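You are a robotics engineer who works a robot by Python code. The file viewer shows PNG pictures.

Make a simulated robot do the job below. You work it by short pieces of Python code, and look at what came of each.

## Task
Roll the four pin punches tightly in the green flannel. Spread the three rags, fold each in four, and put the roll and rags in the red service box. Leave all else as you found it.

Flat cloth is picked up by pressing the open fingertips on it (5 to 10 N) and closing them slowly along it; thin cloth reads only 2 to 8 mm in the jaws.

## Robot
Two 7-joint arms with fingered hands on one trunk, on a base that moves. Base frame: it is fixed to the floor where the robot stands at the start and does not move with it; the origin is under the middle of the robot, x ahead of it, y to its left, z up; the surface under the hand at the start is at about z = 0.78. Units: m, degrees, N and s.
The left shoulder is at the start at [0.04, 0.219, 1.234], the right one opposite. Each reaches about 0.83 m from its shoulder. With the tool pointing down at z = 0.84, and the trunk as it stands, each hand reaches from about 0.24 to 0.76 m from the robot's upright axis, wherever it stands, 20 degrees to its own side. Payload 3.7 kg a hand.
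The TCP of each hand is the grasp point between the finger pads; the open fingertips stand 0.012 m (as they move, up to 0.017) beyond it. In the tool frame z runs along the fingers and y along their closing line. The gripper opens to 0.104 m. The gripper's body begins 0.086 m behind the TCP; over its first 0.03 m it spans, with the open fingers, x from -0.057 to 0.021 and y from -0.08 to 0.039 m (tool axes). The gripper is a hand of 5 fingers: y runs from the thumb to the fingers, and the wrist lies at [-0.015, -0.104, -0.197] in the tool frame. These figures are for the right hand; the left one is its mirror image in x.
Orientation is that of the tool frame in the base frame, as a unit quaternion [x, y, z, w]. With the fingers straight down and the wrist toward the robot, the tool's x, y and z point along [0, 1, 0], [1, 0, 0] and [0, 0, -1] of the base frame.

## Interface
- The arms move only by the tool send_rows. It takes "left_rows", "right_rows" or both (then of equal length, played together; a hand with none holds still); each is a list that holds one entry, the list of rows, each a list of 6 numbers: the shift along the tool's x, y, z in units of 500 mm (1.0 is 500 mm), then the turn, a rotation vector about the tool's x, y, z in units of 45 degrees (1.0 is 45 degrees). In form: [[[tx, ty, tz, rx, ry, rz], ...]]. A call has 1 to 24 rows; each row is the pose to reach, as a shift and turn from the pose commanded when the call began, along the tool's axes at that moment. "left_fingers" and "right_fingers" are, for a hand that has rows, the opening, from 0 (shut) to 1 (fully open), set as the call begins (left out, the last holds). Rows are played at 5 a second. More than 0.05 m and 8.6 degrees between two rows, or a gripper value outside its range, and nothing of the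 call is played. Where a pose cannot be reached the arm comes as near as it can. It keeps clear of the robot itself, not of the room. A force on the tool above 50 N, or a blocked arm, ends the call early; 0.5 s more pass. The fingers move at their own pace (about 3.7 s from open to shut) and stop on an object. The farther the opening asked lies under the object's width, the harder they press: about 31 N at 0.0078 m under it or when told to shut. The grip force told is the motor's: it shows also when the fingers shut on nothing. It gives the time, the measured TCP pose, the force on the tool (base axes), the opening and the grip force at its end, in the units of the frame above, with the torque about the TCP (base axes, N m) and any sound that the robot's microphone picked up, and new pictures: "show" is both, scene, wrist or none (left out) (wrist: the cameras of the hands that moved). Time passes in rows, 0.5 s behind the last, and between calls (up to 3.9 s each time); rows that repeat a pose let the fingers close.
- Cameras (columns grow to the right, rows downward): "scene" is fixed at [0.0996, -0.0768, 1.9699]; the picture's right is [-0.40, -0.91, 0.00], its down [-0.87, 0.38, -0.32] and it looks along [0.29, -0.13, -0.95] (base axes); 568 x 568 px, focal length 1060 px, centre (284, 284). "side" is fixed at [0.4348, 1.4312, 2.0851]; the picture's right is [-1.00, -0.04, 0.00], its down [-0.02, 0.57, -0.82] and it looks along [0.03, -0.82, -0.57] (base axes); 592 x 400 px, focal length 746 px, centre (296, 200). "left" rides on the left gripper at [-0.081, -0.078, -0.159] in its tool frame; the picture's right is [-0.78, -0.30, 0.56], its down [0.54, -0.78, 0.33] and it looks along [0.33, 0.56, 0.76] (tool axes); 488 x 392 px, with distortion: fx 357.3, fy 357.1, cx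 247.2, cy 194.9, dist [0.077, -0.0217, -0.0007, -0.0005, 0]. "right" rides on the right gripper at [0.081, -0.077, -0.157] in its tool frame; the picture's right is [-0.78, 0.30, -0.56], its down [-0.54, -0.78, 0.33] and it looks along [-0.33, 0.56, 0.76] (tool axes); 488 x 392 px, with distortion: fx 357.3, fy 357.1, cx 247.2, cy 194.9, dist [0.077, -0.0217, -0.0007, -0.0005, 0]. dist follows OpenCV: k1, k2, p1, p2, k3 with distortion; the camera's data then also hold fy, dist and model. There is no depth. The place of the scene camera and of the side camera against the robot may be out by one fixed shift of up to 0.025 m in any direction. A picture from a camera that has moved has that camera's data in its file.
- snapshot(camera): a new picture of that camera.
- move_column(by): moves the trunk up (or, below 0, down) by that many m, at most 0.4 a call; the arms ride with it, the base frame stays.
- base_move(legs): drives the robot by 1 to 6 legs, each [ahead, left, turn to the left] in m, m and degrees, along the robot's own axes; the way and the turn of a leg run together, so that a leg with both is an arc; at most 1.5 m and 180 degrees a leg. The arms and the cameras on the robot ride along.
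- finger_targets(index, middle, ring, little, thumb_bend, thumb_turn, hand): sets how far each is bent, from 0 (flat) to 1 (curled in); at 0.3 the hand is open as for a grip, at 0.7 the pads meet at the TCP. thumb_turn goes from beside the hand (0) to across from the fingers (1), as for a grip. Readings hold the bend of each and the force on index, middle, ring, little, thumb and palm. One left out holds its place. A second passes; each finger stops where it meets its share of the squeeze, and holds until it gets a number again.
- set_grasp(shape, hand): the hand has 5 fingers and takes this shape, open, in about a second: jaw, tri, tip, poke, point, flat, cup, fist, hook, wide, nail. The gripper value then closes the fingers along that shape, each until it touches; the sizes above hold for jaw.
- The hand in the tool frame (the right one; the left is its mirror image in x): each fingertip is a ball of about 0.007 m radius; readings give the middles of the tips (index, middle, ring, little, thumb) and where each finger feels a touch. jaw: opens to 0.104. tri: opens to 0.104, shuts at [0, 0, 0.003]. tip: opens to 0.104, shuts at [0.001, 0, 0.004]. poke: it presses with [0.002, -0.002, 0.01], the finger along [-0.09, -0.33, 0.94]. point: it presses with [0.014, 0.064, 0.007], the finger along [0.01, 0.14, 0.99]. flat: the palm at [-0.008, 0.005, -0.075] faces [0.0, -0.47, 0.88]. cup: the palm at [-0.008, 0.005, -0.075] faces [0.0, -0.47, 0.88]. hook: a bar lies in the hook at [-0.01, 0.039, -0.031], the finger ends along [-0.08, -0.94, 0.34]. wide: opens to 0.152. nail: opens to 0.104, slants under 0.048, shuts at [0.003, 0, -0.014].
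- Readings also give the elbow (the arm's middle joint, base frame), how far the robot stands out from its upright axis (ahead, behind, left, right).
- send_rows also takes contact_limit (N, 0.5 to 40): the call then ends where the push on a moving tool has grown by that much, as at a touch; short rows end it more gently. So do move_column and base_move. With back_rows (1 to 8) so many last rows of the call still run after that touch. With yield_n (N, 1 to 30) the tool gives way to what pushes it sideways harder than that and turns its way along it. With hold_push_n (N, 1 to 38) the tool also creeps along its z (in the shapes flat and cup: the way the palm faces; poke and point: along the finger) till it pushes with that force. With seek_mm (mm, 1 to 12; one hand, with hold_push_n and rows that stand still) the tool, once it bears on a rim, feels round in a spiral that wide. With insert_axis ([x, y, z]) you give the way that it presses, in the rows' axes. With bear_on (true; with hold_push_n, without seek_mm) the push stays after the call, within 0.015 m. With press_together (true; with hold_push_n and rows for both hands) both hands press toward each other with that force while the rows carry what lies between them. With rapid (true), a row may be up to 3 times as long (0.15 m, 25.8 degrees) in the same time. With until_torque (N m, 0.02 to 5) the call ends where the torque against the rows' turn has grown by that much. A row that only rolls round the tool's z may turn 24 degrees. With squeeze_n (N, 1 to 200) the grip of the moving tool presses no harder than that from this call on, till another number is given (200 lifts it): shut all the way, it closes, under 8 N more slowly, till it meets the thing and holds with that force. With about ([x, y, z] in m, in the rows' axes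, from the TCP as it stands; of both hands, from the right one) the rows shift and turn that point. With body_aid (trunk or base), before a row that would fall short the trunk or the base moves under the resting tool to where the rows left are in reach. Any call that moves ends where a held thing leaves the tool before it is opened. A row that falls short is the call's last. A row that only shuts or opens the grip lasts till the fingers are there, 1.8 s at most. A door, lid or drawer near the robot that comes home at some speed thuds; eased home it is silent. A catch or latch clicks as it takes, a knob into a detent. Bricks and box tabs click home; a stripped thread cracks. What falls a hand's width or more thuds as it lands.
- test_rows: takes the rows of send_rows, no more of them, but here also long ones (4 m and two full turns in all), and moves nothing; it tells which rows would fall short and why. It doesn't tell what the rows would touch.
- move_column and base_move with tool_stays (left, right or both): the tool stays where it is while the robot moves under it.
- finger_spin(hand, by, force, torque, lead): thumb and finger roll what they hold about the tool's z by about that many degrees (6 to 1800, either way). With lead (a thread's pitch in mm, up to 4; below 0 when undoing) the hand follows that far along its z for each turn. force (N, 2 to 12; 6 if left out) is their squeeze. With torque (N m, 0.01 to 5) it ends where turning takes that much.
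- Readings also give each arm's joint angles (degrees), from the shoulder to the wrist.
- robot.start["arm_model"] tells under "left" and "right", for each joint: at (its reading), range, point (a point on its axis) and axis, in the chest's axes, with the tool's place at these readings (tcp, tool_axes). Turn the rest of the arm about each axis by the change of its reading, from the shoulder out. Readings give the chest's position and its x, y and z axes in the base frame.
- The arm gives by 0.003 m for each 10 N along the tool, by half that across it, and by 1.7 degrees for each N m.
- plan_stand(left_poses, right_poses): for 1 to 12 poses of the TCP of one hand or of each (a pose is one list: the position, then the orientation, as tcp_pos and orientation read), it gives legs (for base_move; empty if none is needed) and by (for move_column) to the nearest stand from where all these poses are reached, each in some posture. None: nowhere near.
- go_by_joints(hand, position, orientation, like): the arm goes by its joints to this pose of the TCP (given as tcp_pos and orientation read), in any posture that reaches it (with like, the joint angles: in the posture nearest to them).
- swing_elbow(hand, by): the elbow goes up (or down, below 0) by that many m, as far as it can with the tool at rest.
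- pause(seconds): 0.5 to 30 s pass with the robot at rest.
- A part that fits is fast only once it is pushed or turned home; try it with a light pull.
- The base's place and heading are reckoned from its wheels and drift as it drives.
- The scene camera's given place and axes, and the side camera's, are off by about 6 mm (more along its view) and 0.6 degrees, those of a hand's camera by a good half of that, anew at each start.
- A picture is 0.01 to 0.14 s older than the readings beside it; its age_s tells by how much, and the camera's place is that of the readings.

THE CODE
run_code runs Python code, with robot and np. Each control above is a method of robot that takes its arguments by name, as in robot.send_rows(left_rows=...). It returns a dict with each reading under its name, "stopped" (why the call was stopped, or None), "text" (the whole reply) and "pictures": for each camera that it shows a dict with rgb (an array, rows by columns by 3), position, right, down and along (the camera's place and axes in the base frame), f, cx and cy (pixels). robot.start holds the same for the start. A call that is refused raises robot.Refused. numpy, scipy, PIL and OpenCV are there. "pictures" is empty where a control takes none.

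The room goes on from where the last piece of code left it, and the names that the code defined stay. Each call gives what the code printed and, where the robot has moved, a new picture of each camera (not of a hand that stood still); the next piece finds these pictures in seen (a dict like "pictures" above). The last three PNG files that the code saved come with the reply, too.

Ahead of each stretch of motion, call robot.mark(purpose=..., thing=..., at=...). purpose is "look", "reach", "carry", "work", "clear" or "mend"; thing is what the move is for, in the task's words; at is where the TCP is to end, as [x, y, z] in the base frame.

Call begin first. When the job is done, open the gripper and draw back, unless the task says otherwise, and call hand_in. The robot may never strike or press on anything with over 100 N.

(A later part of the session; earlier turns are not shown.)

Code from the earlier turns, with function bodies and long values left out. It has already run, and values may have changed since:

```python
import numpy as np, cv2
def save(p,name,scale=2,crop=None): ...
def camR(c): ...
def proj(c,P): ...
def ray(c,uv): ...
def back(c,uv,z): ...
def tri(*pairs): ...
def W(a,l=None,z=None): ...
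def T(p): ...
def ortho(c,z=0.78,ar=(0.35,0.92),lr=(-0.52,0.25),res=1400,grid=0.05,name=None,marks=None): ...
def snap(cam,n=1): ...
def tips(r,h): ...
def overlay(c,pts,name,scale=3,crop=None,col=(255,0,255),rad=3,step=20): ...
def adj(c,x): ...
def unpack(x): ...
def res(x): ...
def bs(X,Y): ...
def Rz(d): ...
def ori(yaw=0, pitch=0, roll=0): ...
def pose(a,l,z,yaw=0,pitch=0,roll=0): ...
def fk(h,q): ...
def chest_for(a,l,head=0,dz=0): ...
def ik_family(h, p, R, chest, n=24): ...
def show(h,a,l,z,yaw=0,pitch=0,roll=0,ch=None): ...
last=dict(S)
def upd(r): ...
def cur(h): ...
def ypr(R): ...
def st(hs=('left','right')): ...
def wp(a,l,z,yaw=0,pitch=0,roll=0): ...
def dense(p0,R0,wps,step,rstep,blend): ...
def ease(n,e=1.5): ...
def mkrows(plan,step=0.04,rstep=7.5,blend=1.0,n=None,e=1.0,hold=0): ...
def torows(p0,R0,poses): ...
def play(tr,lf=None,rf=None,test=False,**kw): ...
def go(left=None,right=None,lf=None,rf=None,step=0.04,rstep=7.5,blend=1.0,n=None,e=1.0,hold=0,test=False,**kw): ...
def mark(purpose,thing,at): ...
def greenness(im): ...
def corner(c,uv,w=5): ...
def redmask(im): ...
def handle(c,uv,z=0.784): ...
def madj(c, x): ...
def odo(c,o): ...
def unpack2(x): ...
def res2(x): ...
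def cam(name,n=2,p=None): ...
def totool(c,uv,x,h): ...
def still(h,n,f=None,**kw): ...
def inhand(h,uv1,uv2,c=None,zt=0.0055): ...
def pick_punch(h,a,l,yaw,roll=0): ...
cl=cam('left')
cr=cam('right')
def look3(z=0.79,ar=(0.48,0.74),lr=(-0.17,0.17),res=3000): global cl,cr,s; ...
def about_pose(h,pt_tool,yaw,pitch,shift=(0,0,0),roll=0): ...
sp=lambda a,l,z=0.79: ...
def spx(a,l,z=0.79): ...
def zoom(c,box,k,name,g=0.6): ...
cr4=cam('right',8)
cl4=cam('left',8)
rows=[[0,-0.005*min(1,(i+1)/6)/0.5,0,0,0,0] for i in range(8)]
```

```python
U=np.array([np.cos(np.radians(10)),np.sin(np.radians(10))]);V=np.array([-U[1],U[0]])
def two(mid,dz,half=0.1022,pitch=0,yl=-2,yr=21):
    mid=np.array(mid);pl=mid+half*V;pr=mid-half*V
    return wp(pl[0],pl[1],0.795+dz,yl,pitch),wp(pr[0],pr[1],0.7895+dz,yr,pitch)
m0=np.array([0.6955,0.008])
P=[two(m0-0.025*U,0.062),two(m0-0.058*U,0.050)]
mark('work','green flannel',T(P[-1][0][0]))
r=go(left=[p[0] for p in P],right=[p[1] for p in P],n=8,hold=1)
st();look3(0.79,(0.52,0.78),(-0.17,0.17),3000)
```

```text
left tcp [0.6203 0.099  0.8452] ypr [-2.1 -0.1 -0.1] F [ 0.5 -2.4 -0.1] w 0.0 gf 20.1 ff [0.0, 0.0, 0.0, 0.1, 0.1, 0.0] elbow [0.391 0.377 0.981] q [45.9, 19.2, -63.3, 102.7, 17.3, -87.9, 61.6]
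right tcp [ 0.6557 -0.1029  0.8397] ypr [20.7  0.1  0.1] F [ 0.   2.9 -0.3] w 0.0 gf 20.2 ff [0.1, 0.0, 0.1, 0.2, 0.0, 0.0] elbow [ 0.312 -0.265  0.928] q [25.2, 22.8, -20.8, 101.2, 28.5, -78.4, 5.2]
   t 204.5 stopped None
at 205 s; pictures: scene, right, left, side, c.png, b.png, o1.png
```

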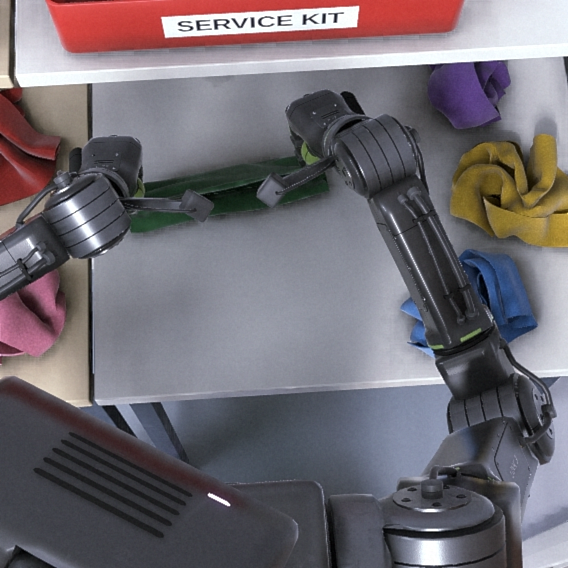

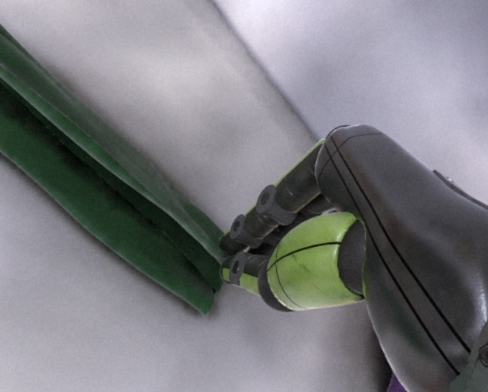

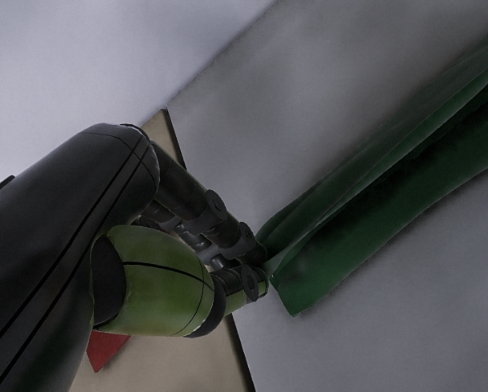

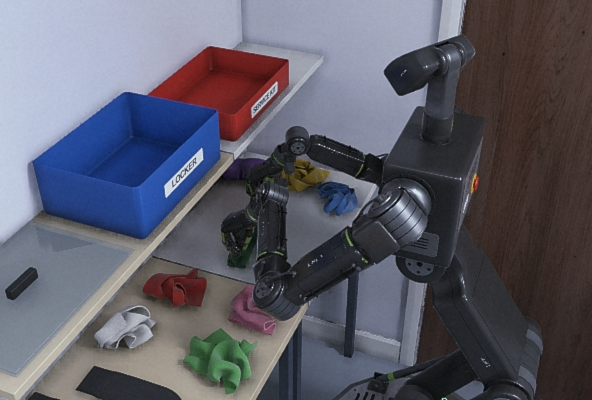

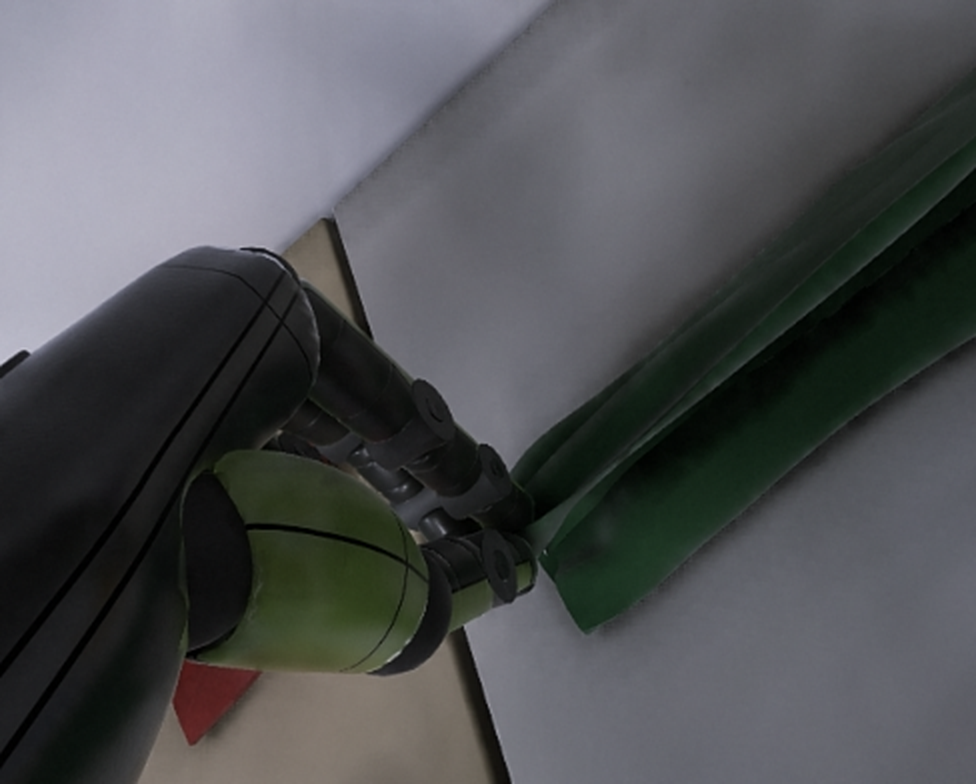

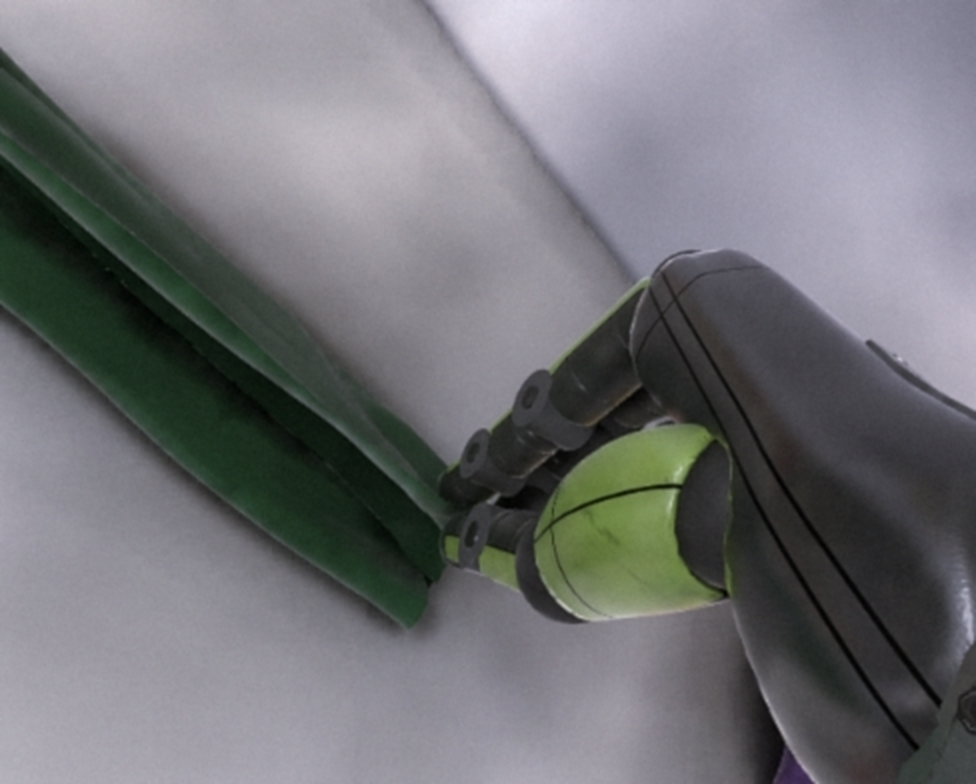

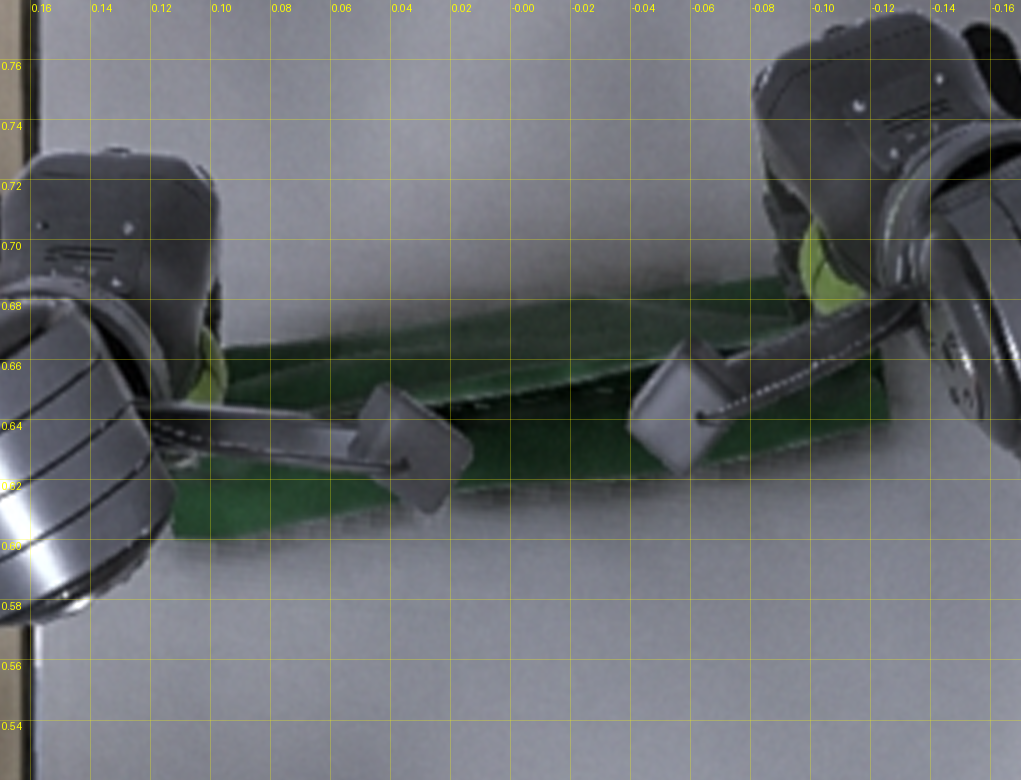

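```python
s0=cam('scene',p=robot.start['pictures']['scene'])
ortho(s0,0.781,ar=(0.38,0.82),lr=(-0.46,0.2),res=1600,grid=0.05,name='o1.png')
sd4=cam('side',8);zoom(sd4,(200,200,290,290),10,'c.png',0.5)
```

```text
at 205 s; pictures: o1.png, c.png
```

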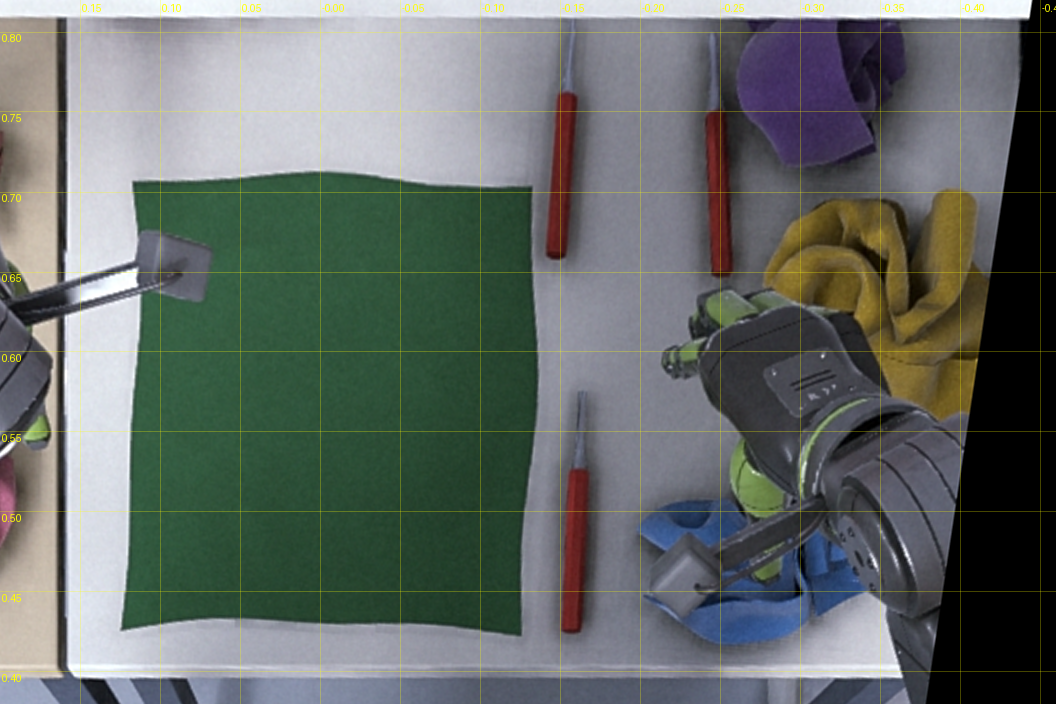

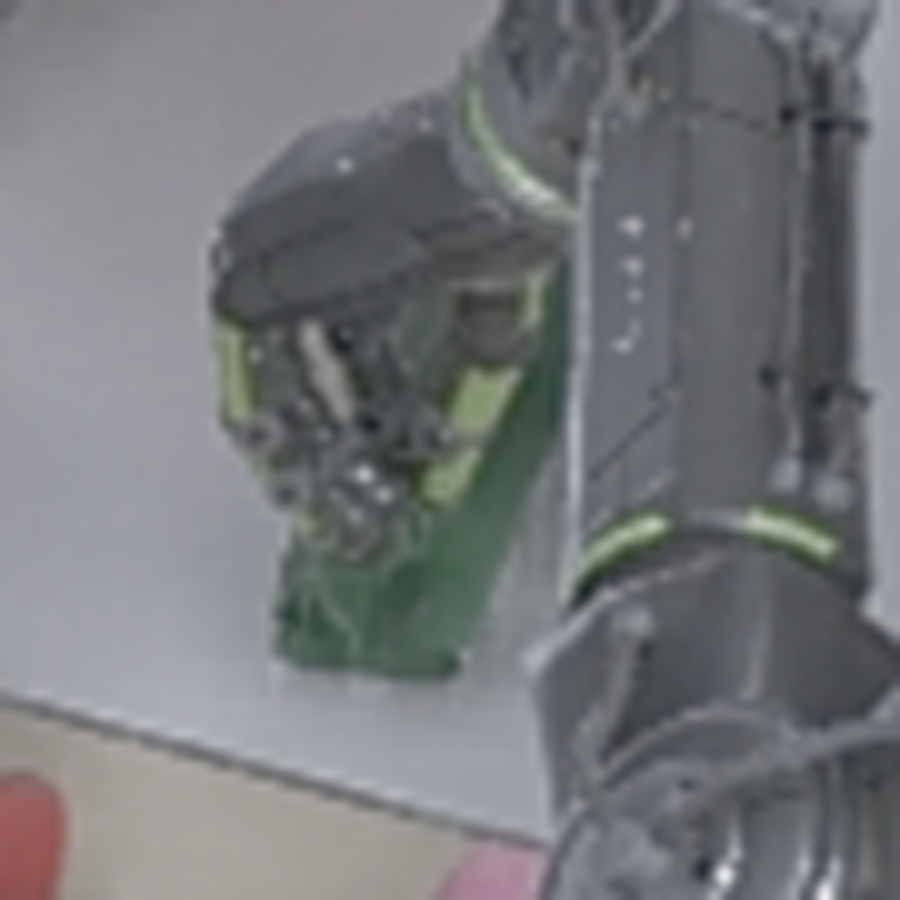

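```python
P=[two(m0-0.025*U,0.063,pitch=3),two(m0+0.009*U,0.050,pitch=10),two(m0+0.029*U,0.023,pitch=15),two(m0+0.031*U,0.0045,half=0.1012,pitch=8)]
mark('mend','green flannel',T(P[-1][0][0]))
r=go(left=[p[0] for p in P],right=[p[1] for p in P],n=13)
st();look3(0.785,(0.56,0.82),(-0.17,0.17),3000)
```

```text
left tcp [0.7077 0.1127 0.7995] ypr [-2.1  7.7  0.4] F [ 0.3 -1.3  0.3] w 0.0 gf 19.6 ff [0.1, 0.0, 0.0, 0.1, 0.0, 0.0] elbow [0.396 0.364 0.982] q [46.8, 16.8, -64.8, 82.9, 10.2, -67.4, 59.9]
right tcp [ 0.7434 -0.0866  0.7937] ypr [21.1  8.1 -0.4] F [0.  1.4 0.2] w 0.0 gf 19.8 ff [0.0, 0.0, 0.0, 0.0, 0.0, 0.0] elbow [ 0.345 -0.23   0.935] q [31.5, 16.2, -22.8, 77.4, 27.4, -56.5, -3.3]
   t 207.6 stopped None
at 208 s; pictures: scene, right, left, side, c.png, b.png, o1.png
```

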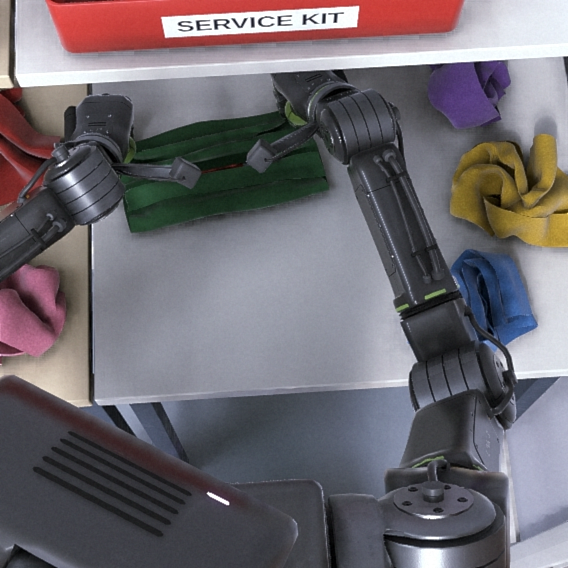

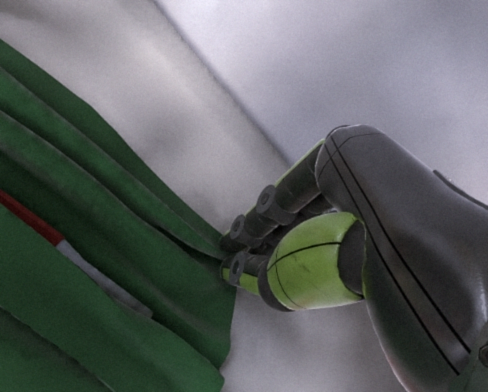

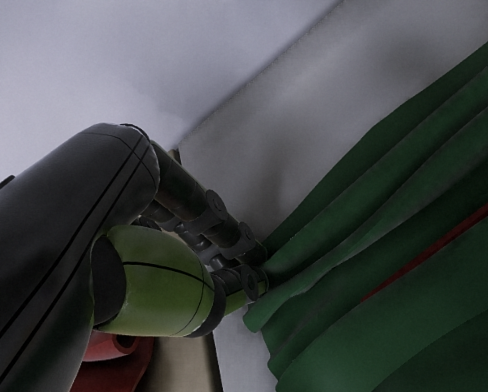

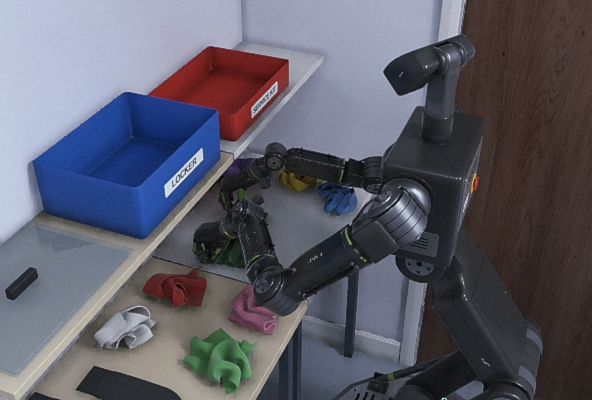

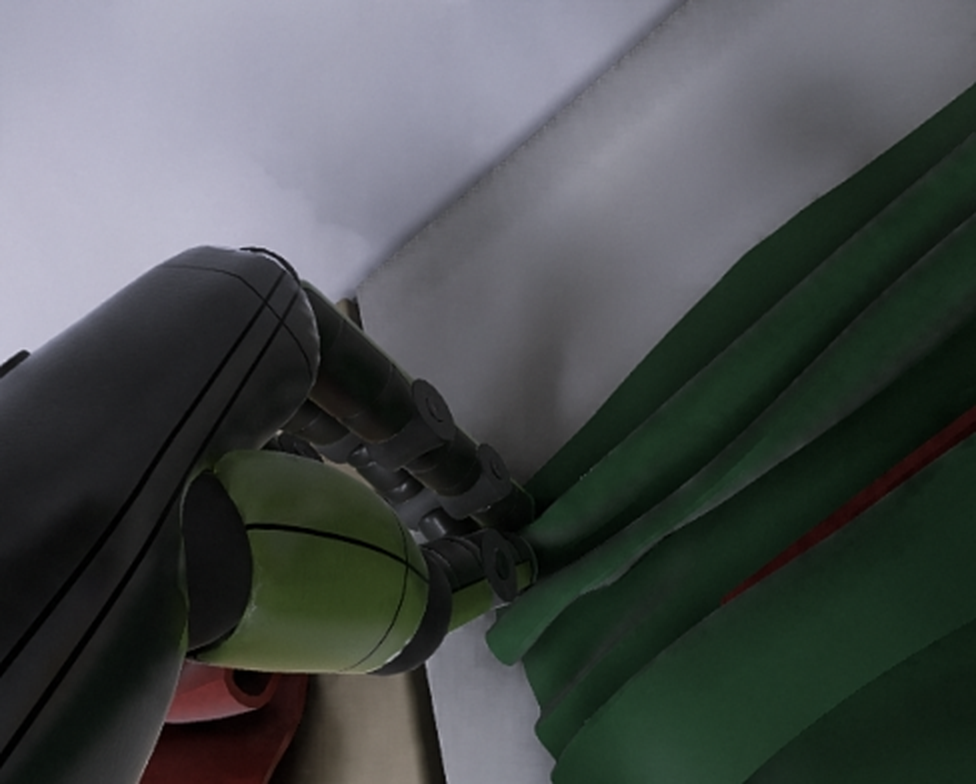

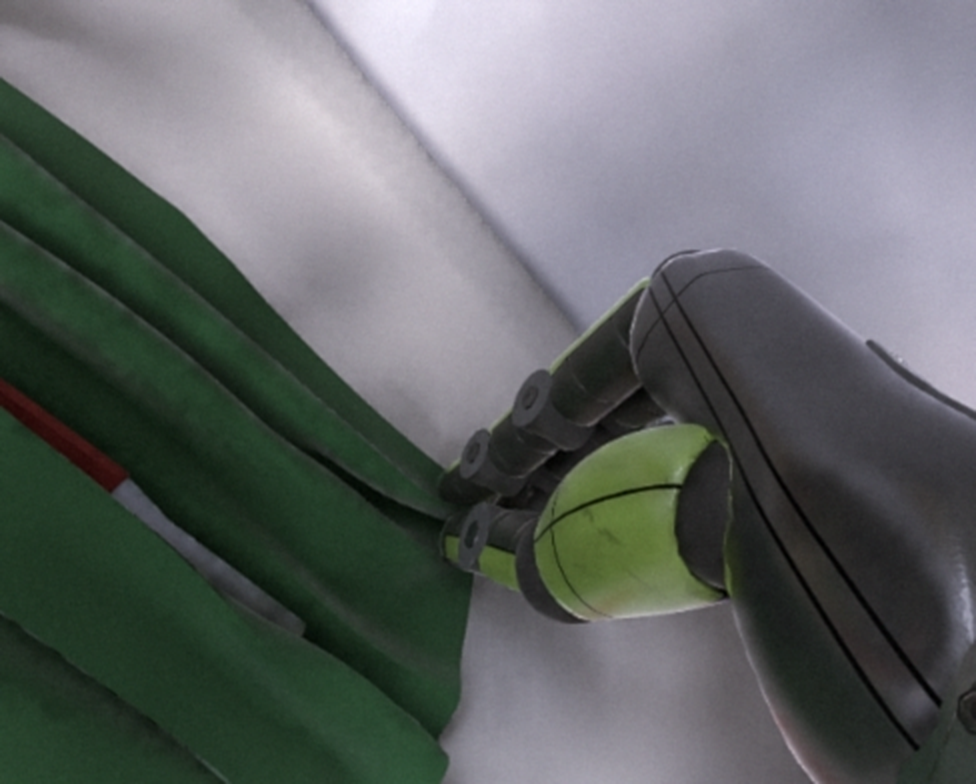

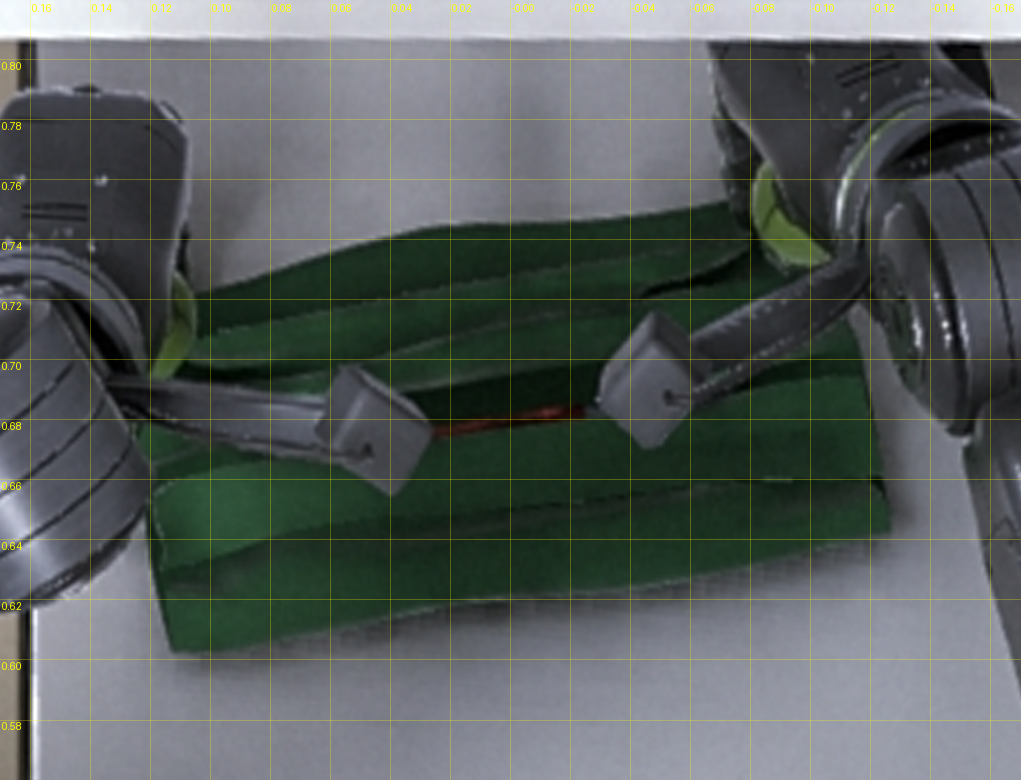

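```python
mark('work','green flannel',[0.73,0.116,0.80])
r=go(left=wp(0.731,0.1165,0.7985,-2,4),right=wp(0.762,-0.0835,0.7930,21,4),n=5)
st();look3(0.785,(0.56,0.82),(-0.17,0.17),3000)
go(left=[wp(0.70,0.08,0.84,5),wp(0.65,0.018,0.80,10),wp(0.65,0.018,0.80,10,13)],test=True)
```

```text
left tcp [0.731  0.1168 0.7987] ypr [-2.   3.8 -0.2] F [-0.  -1.1  0.6] w 0.0 gf 20.0 ff [0.0, 0.0, 0.0, 0.1, 0.0, 0.1] elbow [0.411 0.351 0.994] q [50.0, 14.3, -63.1, 74.6, 16.8, -65.2, 54.6]
right tcp [ 0.7623 -0.0833  0.7936] ypr [21.   3.8  0.4] F [-0.8  1.2  0.5] w 0.0 gf 19.8 ff [0.1, 0.1, 0.0, 0.0, 0.0, 0.1] elbow [ 0.374 -0.216  0.954] q [37.9, 13.7, -23.9, 68.4, 28.8, -58.9, -4.9]
   t 209.0 stopped None
['every row is in reach', 'left fingertips at the last pose, as now bent (base frame): [[0.62, -0.214, 0.795], [0.621, -0.198, 0.795], [0.621, -0.181, 0.799], [0.623, -0.166, 0.811], [0.61, -0.206, 0.794]]']
at 209 s; pictures: scene, right, left, side, c.png, b.png, o1.png
```

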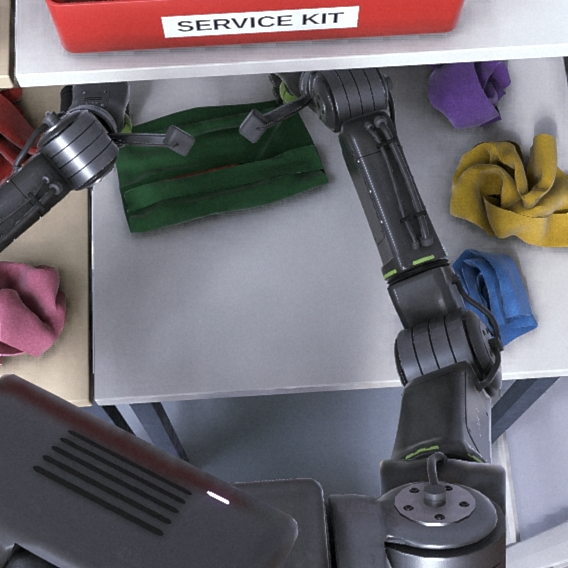

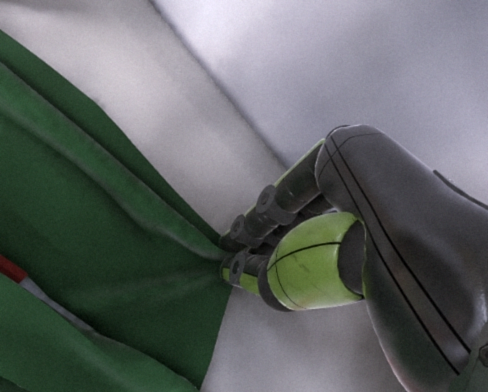

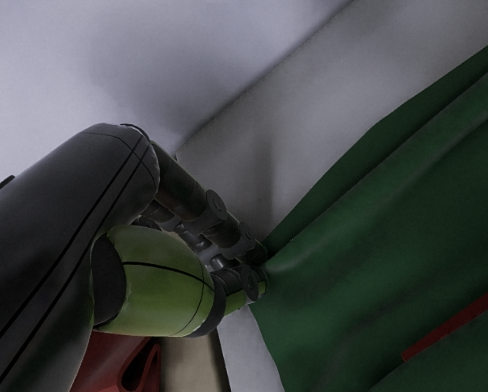

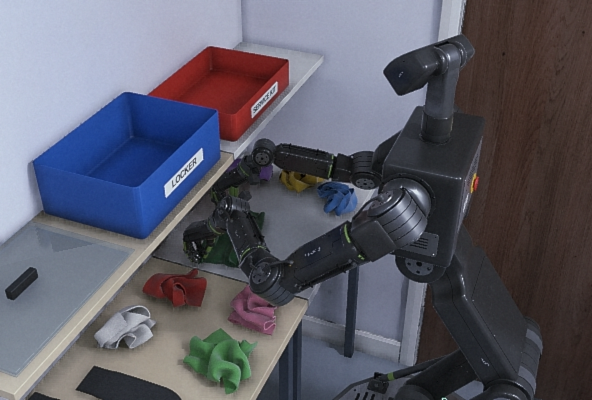

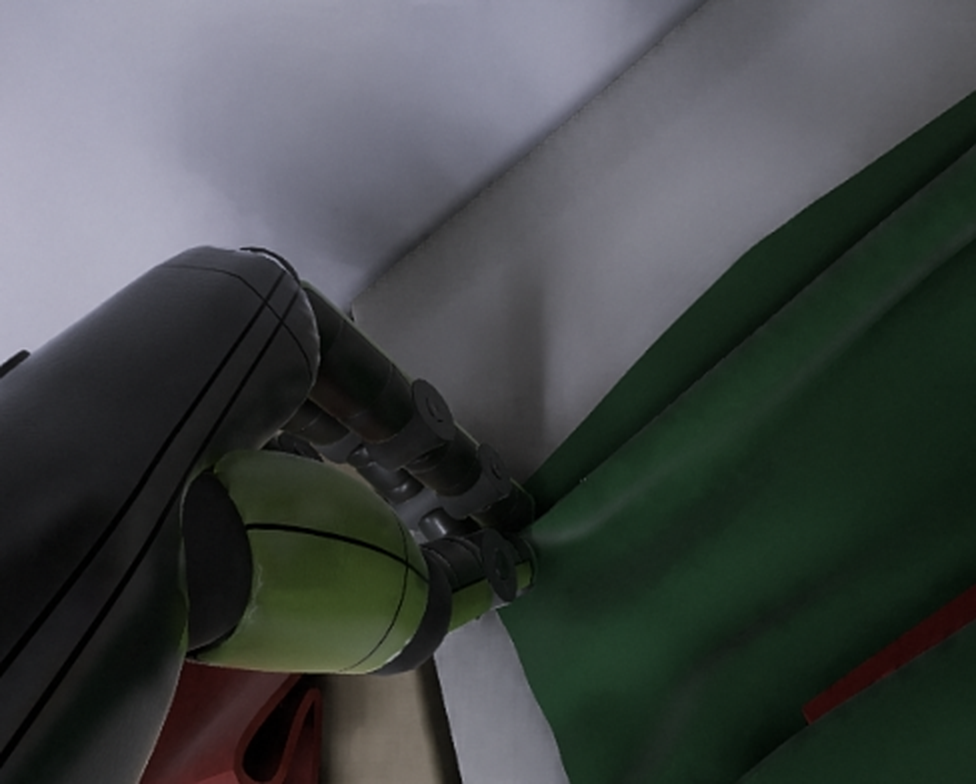

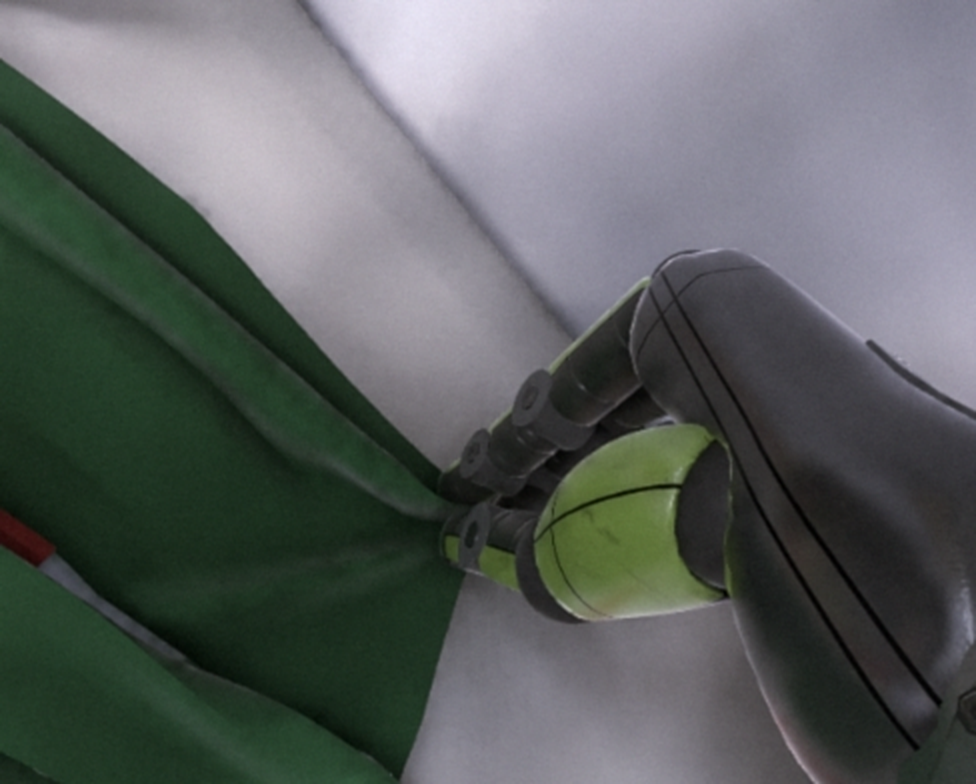

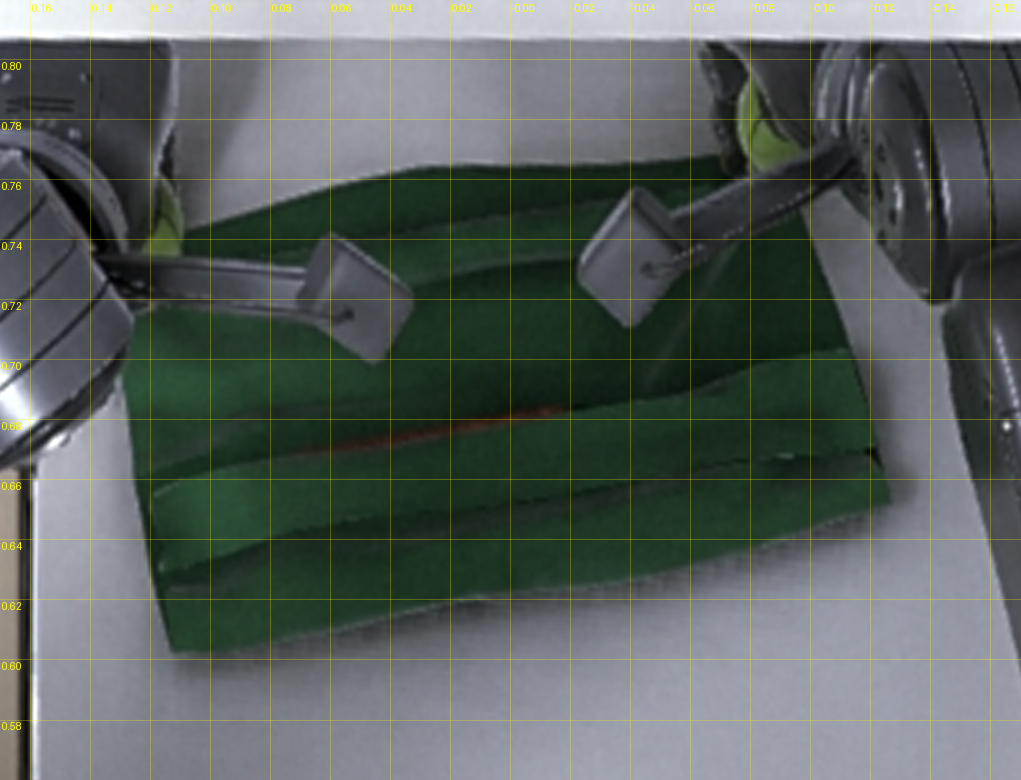

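```python
mark('clear','green flannel',[0.731,0.117,0.82])
r=go(left=wp(0.731,0.1168,0.803,-2,3),right=wp(0.7623,-0.0833,0.798,21,3),lf=0.2,rf=0.2,n=2,e=0)
mark('reach','pin punches',[0.648,0.018,0.812])
r=go(left=[wp(0.729,0.116,0.83,-2,0)+(0.015,),wp(0.675,0.05,0.845,5,0),wp(0.648,0.018,0.83,9,0),wp(0.648,0.018,0.812,9,0)+(0.012,)],
     right=[wp(0.760,-0.085,0.825,21,0)+(0.015,),wp(0.735,-0.16,0.85,28,0),wp(0.715,-0.185,0.85,32,0)],lf=0.72,rf=0.26,step=0.025)
st();look3(0.785,(0.56,0.82),(-0.17,0.17),3000)
print(T(tips(last,'left').T).T.round(4))
```

```text
left tcp [0.6476 0.0174 0.8121] ypr [8.9 0.1 0.2] F [-0.3 -0.   0.3] w 0.0772 gf 0.0 ff [0.0, 0.1, 0.1, 0.1, 0.0, 0.0] elbow [0.408 0.278 0.98 ] q [48.2, 1.1, -67.5, 79.9, 8.7, -88.1, 72.7]
right tcp [ 0.7145 -0.1842  0.8496] ypr [32.   0.5 -0.2] F [ 0.1  0.3 -0.2] w 0.026 gf 0.2 ff [0.0, 0.1, 0.0, 0.0, 0.0, 0.0] elbow [ 0.35  -0.295  0.969] q [35.9, 28.5, -17.2, 80.6, 47.8, -73.4, -20.6]
   t 212.8 stopped None
[[0.6922 0.0185 0.8075]
 [0.6908 0.0352 0.8079]
 [0.6874 0.0512 0.8114]
 [0.6833 0.0654 0.8251]
 [0.6029 0.0104 0.809 ]]
at 213 s; pictures: scene, right, left, side, c.png, b.png, o1.png
```

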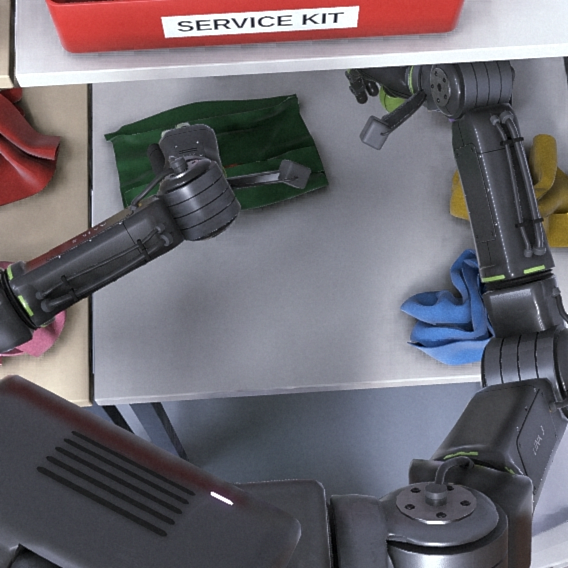

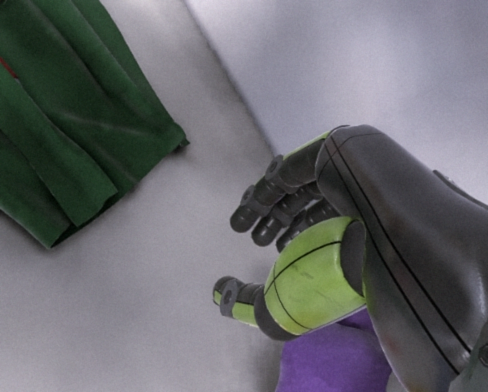

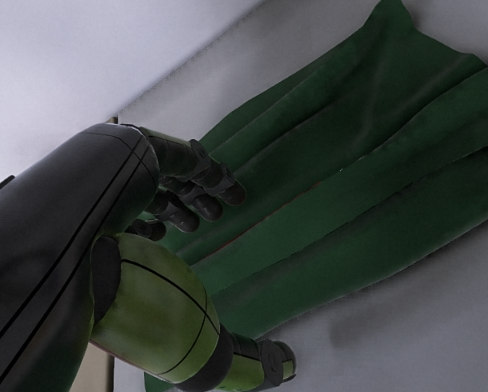

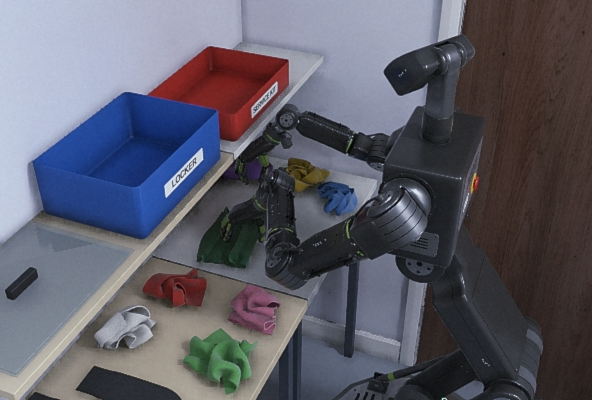

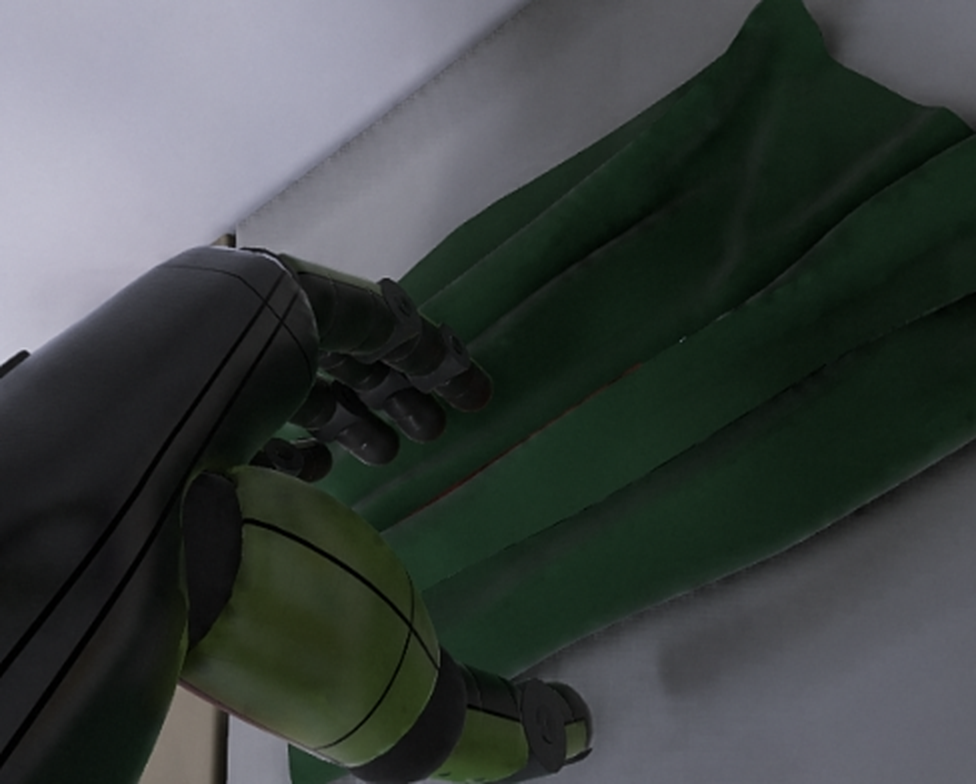

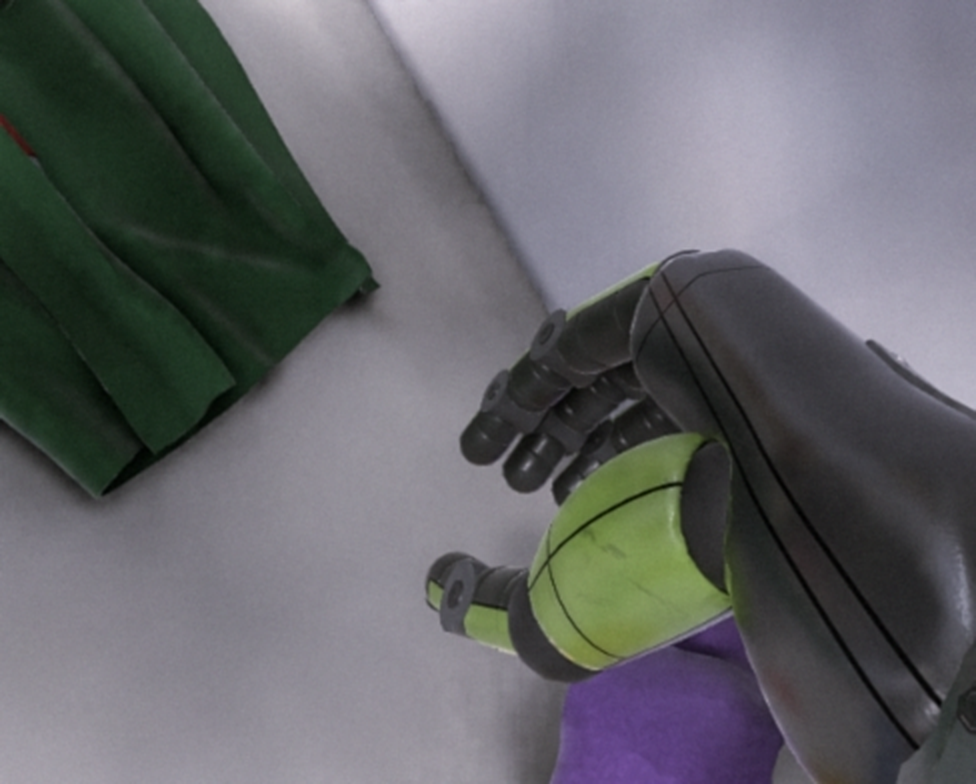

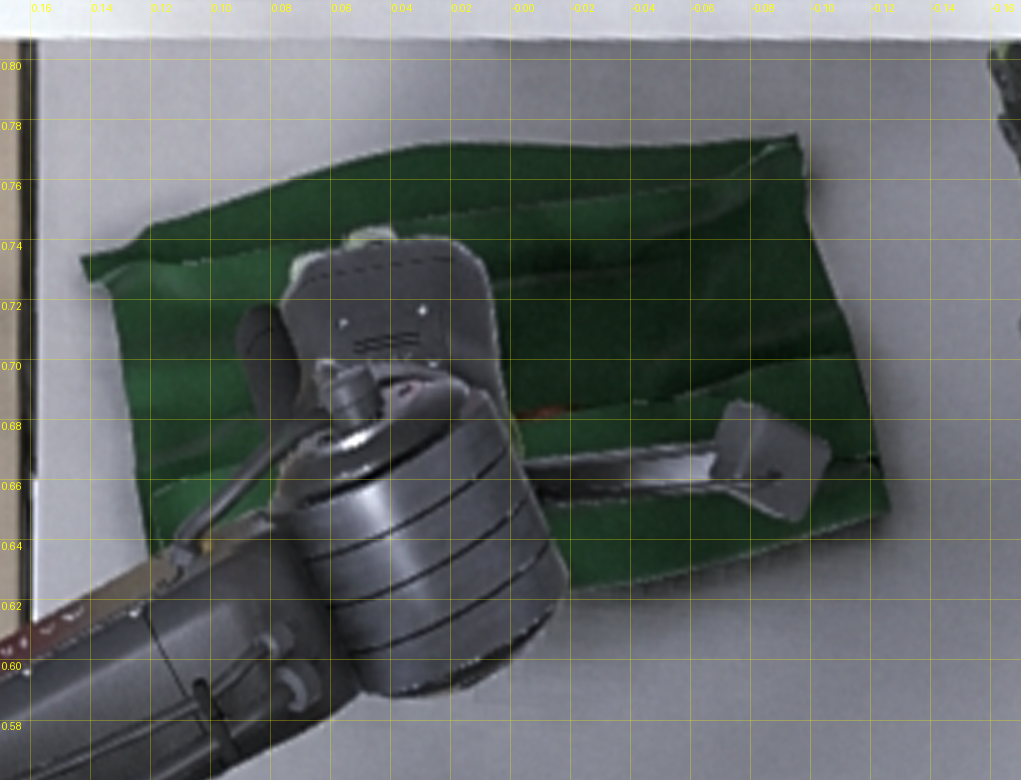

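```python
print(np.array(last['right_fingertips']).round(4));print(np.array(last['left_fingertips']).round(4))
mark('work','pin punches',[0.645,0.018,0.795])
r=go(left=[wp(0.655,0.019,0.805,9,1),wp(0.656,0.019,0.7965,9,1)],lf=0.81,step=0.006,e=0);st('left')
r=still('left',3,None,hold_push_n=5);st('left');print(T(tips(last,'left').T).T.round(4))
rows=[[0,-0.012*min(1,(i+1)/7)/0.5,0,0,0,0] for i in range(10)]
r=upd(robot.send_rows(left_rows=[rows],left_fingers=0.48,hold_push_n=5,squeeze_n=7));st('left')
print(T(tips(last,'left').T).T.round(4))
look3(0.785,(0.56,0.82),(-0.17,0.17),3000)
```

```text
[[ 0.0063  0.0201  0.0041]
 [-0.0108  0.0204  0.0041]
 [-0.0275  0.0212  0.0007]
 [-0.0427  0.0228 -0.0116]
 [ 0.0005 -0.0205  0.0023]]
[[-0.0059  0.0443  0.0046]
 [ 0.0109  0.0455  0.0043]
 [ 0.0272  0.0445  0.0009]
 [ 0.0419  0.0427 -0.0128]
 [-0.0001 -0.0452  0.0031]]
left tcp [0.6559 0.0199 0.796 ] ypr [9.2 1.  0.1] F [-0.3 -0.   0.1] w 0.085 gf 0.1 ff [0.0, 0.0, 0.0, 0.0, 0.0, 0.1] elbow [0.406 0.276 0.977] q [47.4, 0.9, -68.0, 76.7, 7.3, -84.8, 73.2]
   t 214.0 stopped None
left tcp [0.6561 0.0197 0.7936] ypr [9.2 1.3 0.1] F [-0.8  0.1  5.3] w 0.0848 gf 0.2 ff [0.1, 0.0, 0.0, 0.0, 0.2, 0.0] elbow [0.404 0.276 0.976] q [47.2, 0.8, -68.1, 76.3, 6.8, -84.2, 73.4]
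   t 214.8 stopped None
[[0.7052 0.0218 0.7908]
 [0.7018 0.0383 0.791 ]
 [0.7015 0.0545 0.7947]
 [0.6944 0.0685 0.8086]
 [0.607  0.0119 0.7899]]
left tcp [0.6453 0.0179 0.7942] ypr [ 9.2  1.1 -0.1] F [2.4 0.6 5.3] w 0.0499 gf 0.1 ff [0.0, 0.0, 0.4, 0.0, 2.8, 0.0] elbow [0.401 0.277 0.972] q [46.2, 1.1, -68.3, 78.8, 6.2, -85.8, 74.1]
   t 217.3 stopped None
[[0.6788 0.0171 0.79  ]
 [0.6753 0.0344 0.7913]
 [0.6708 0.049  0.7944]
 [0.6657 0.064  0.8055]
 [0.6128 0.0129 0.79  ]]
at 217 s; pictures: scene, left, side, c.png, b.png, o1.png
```

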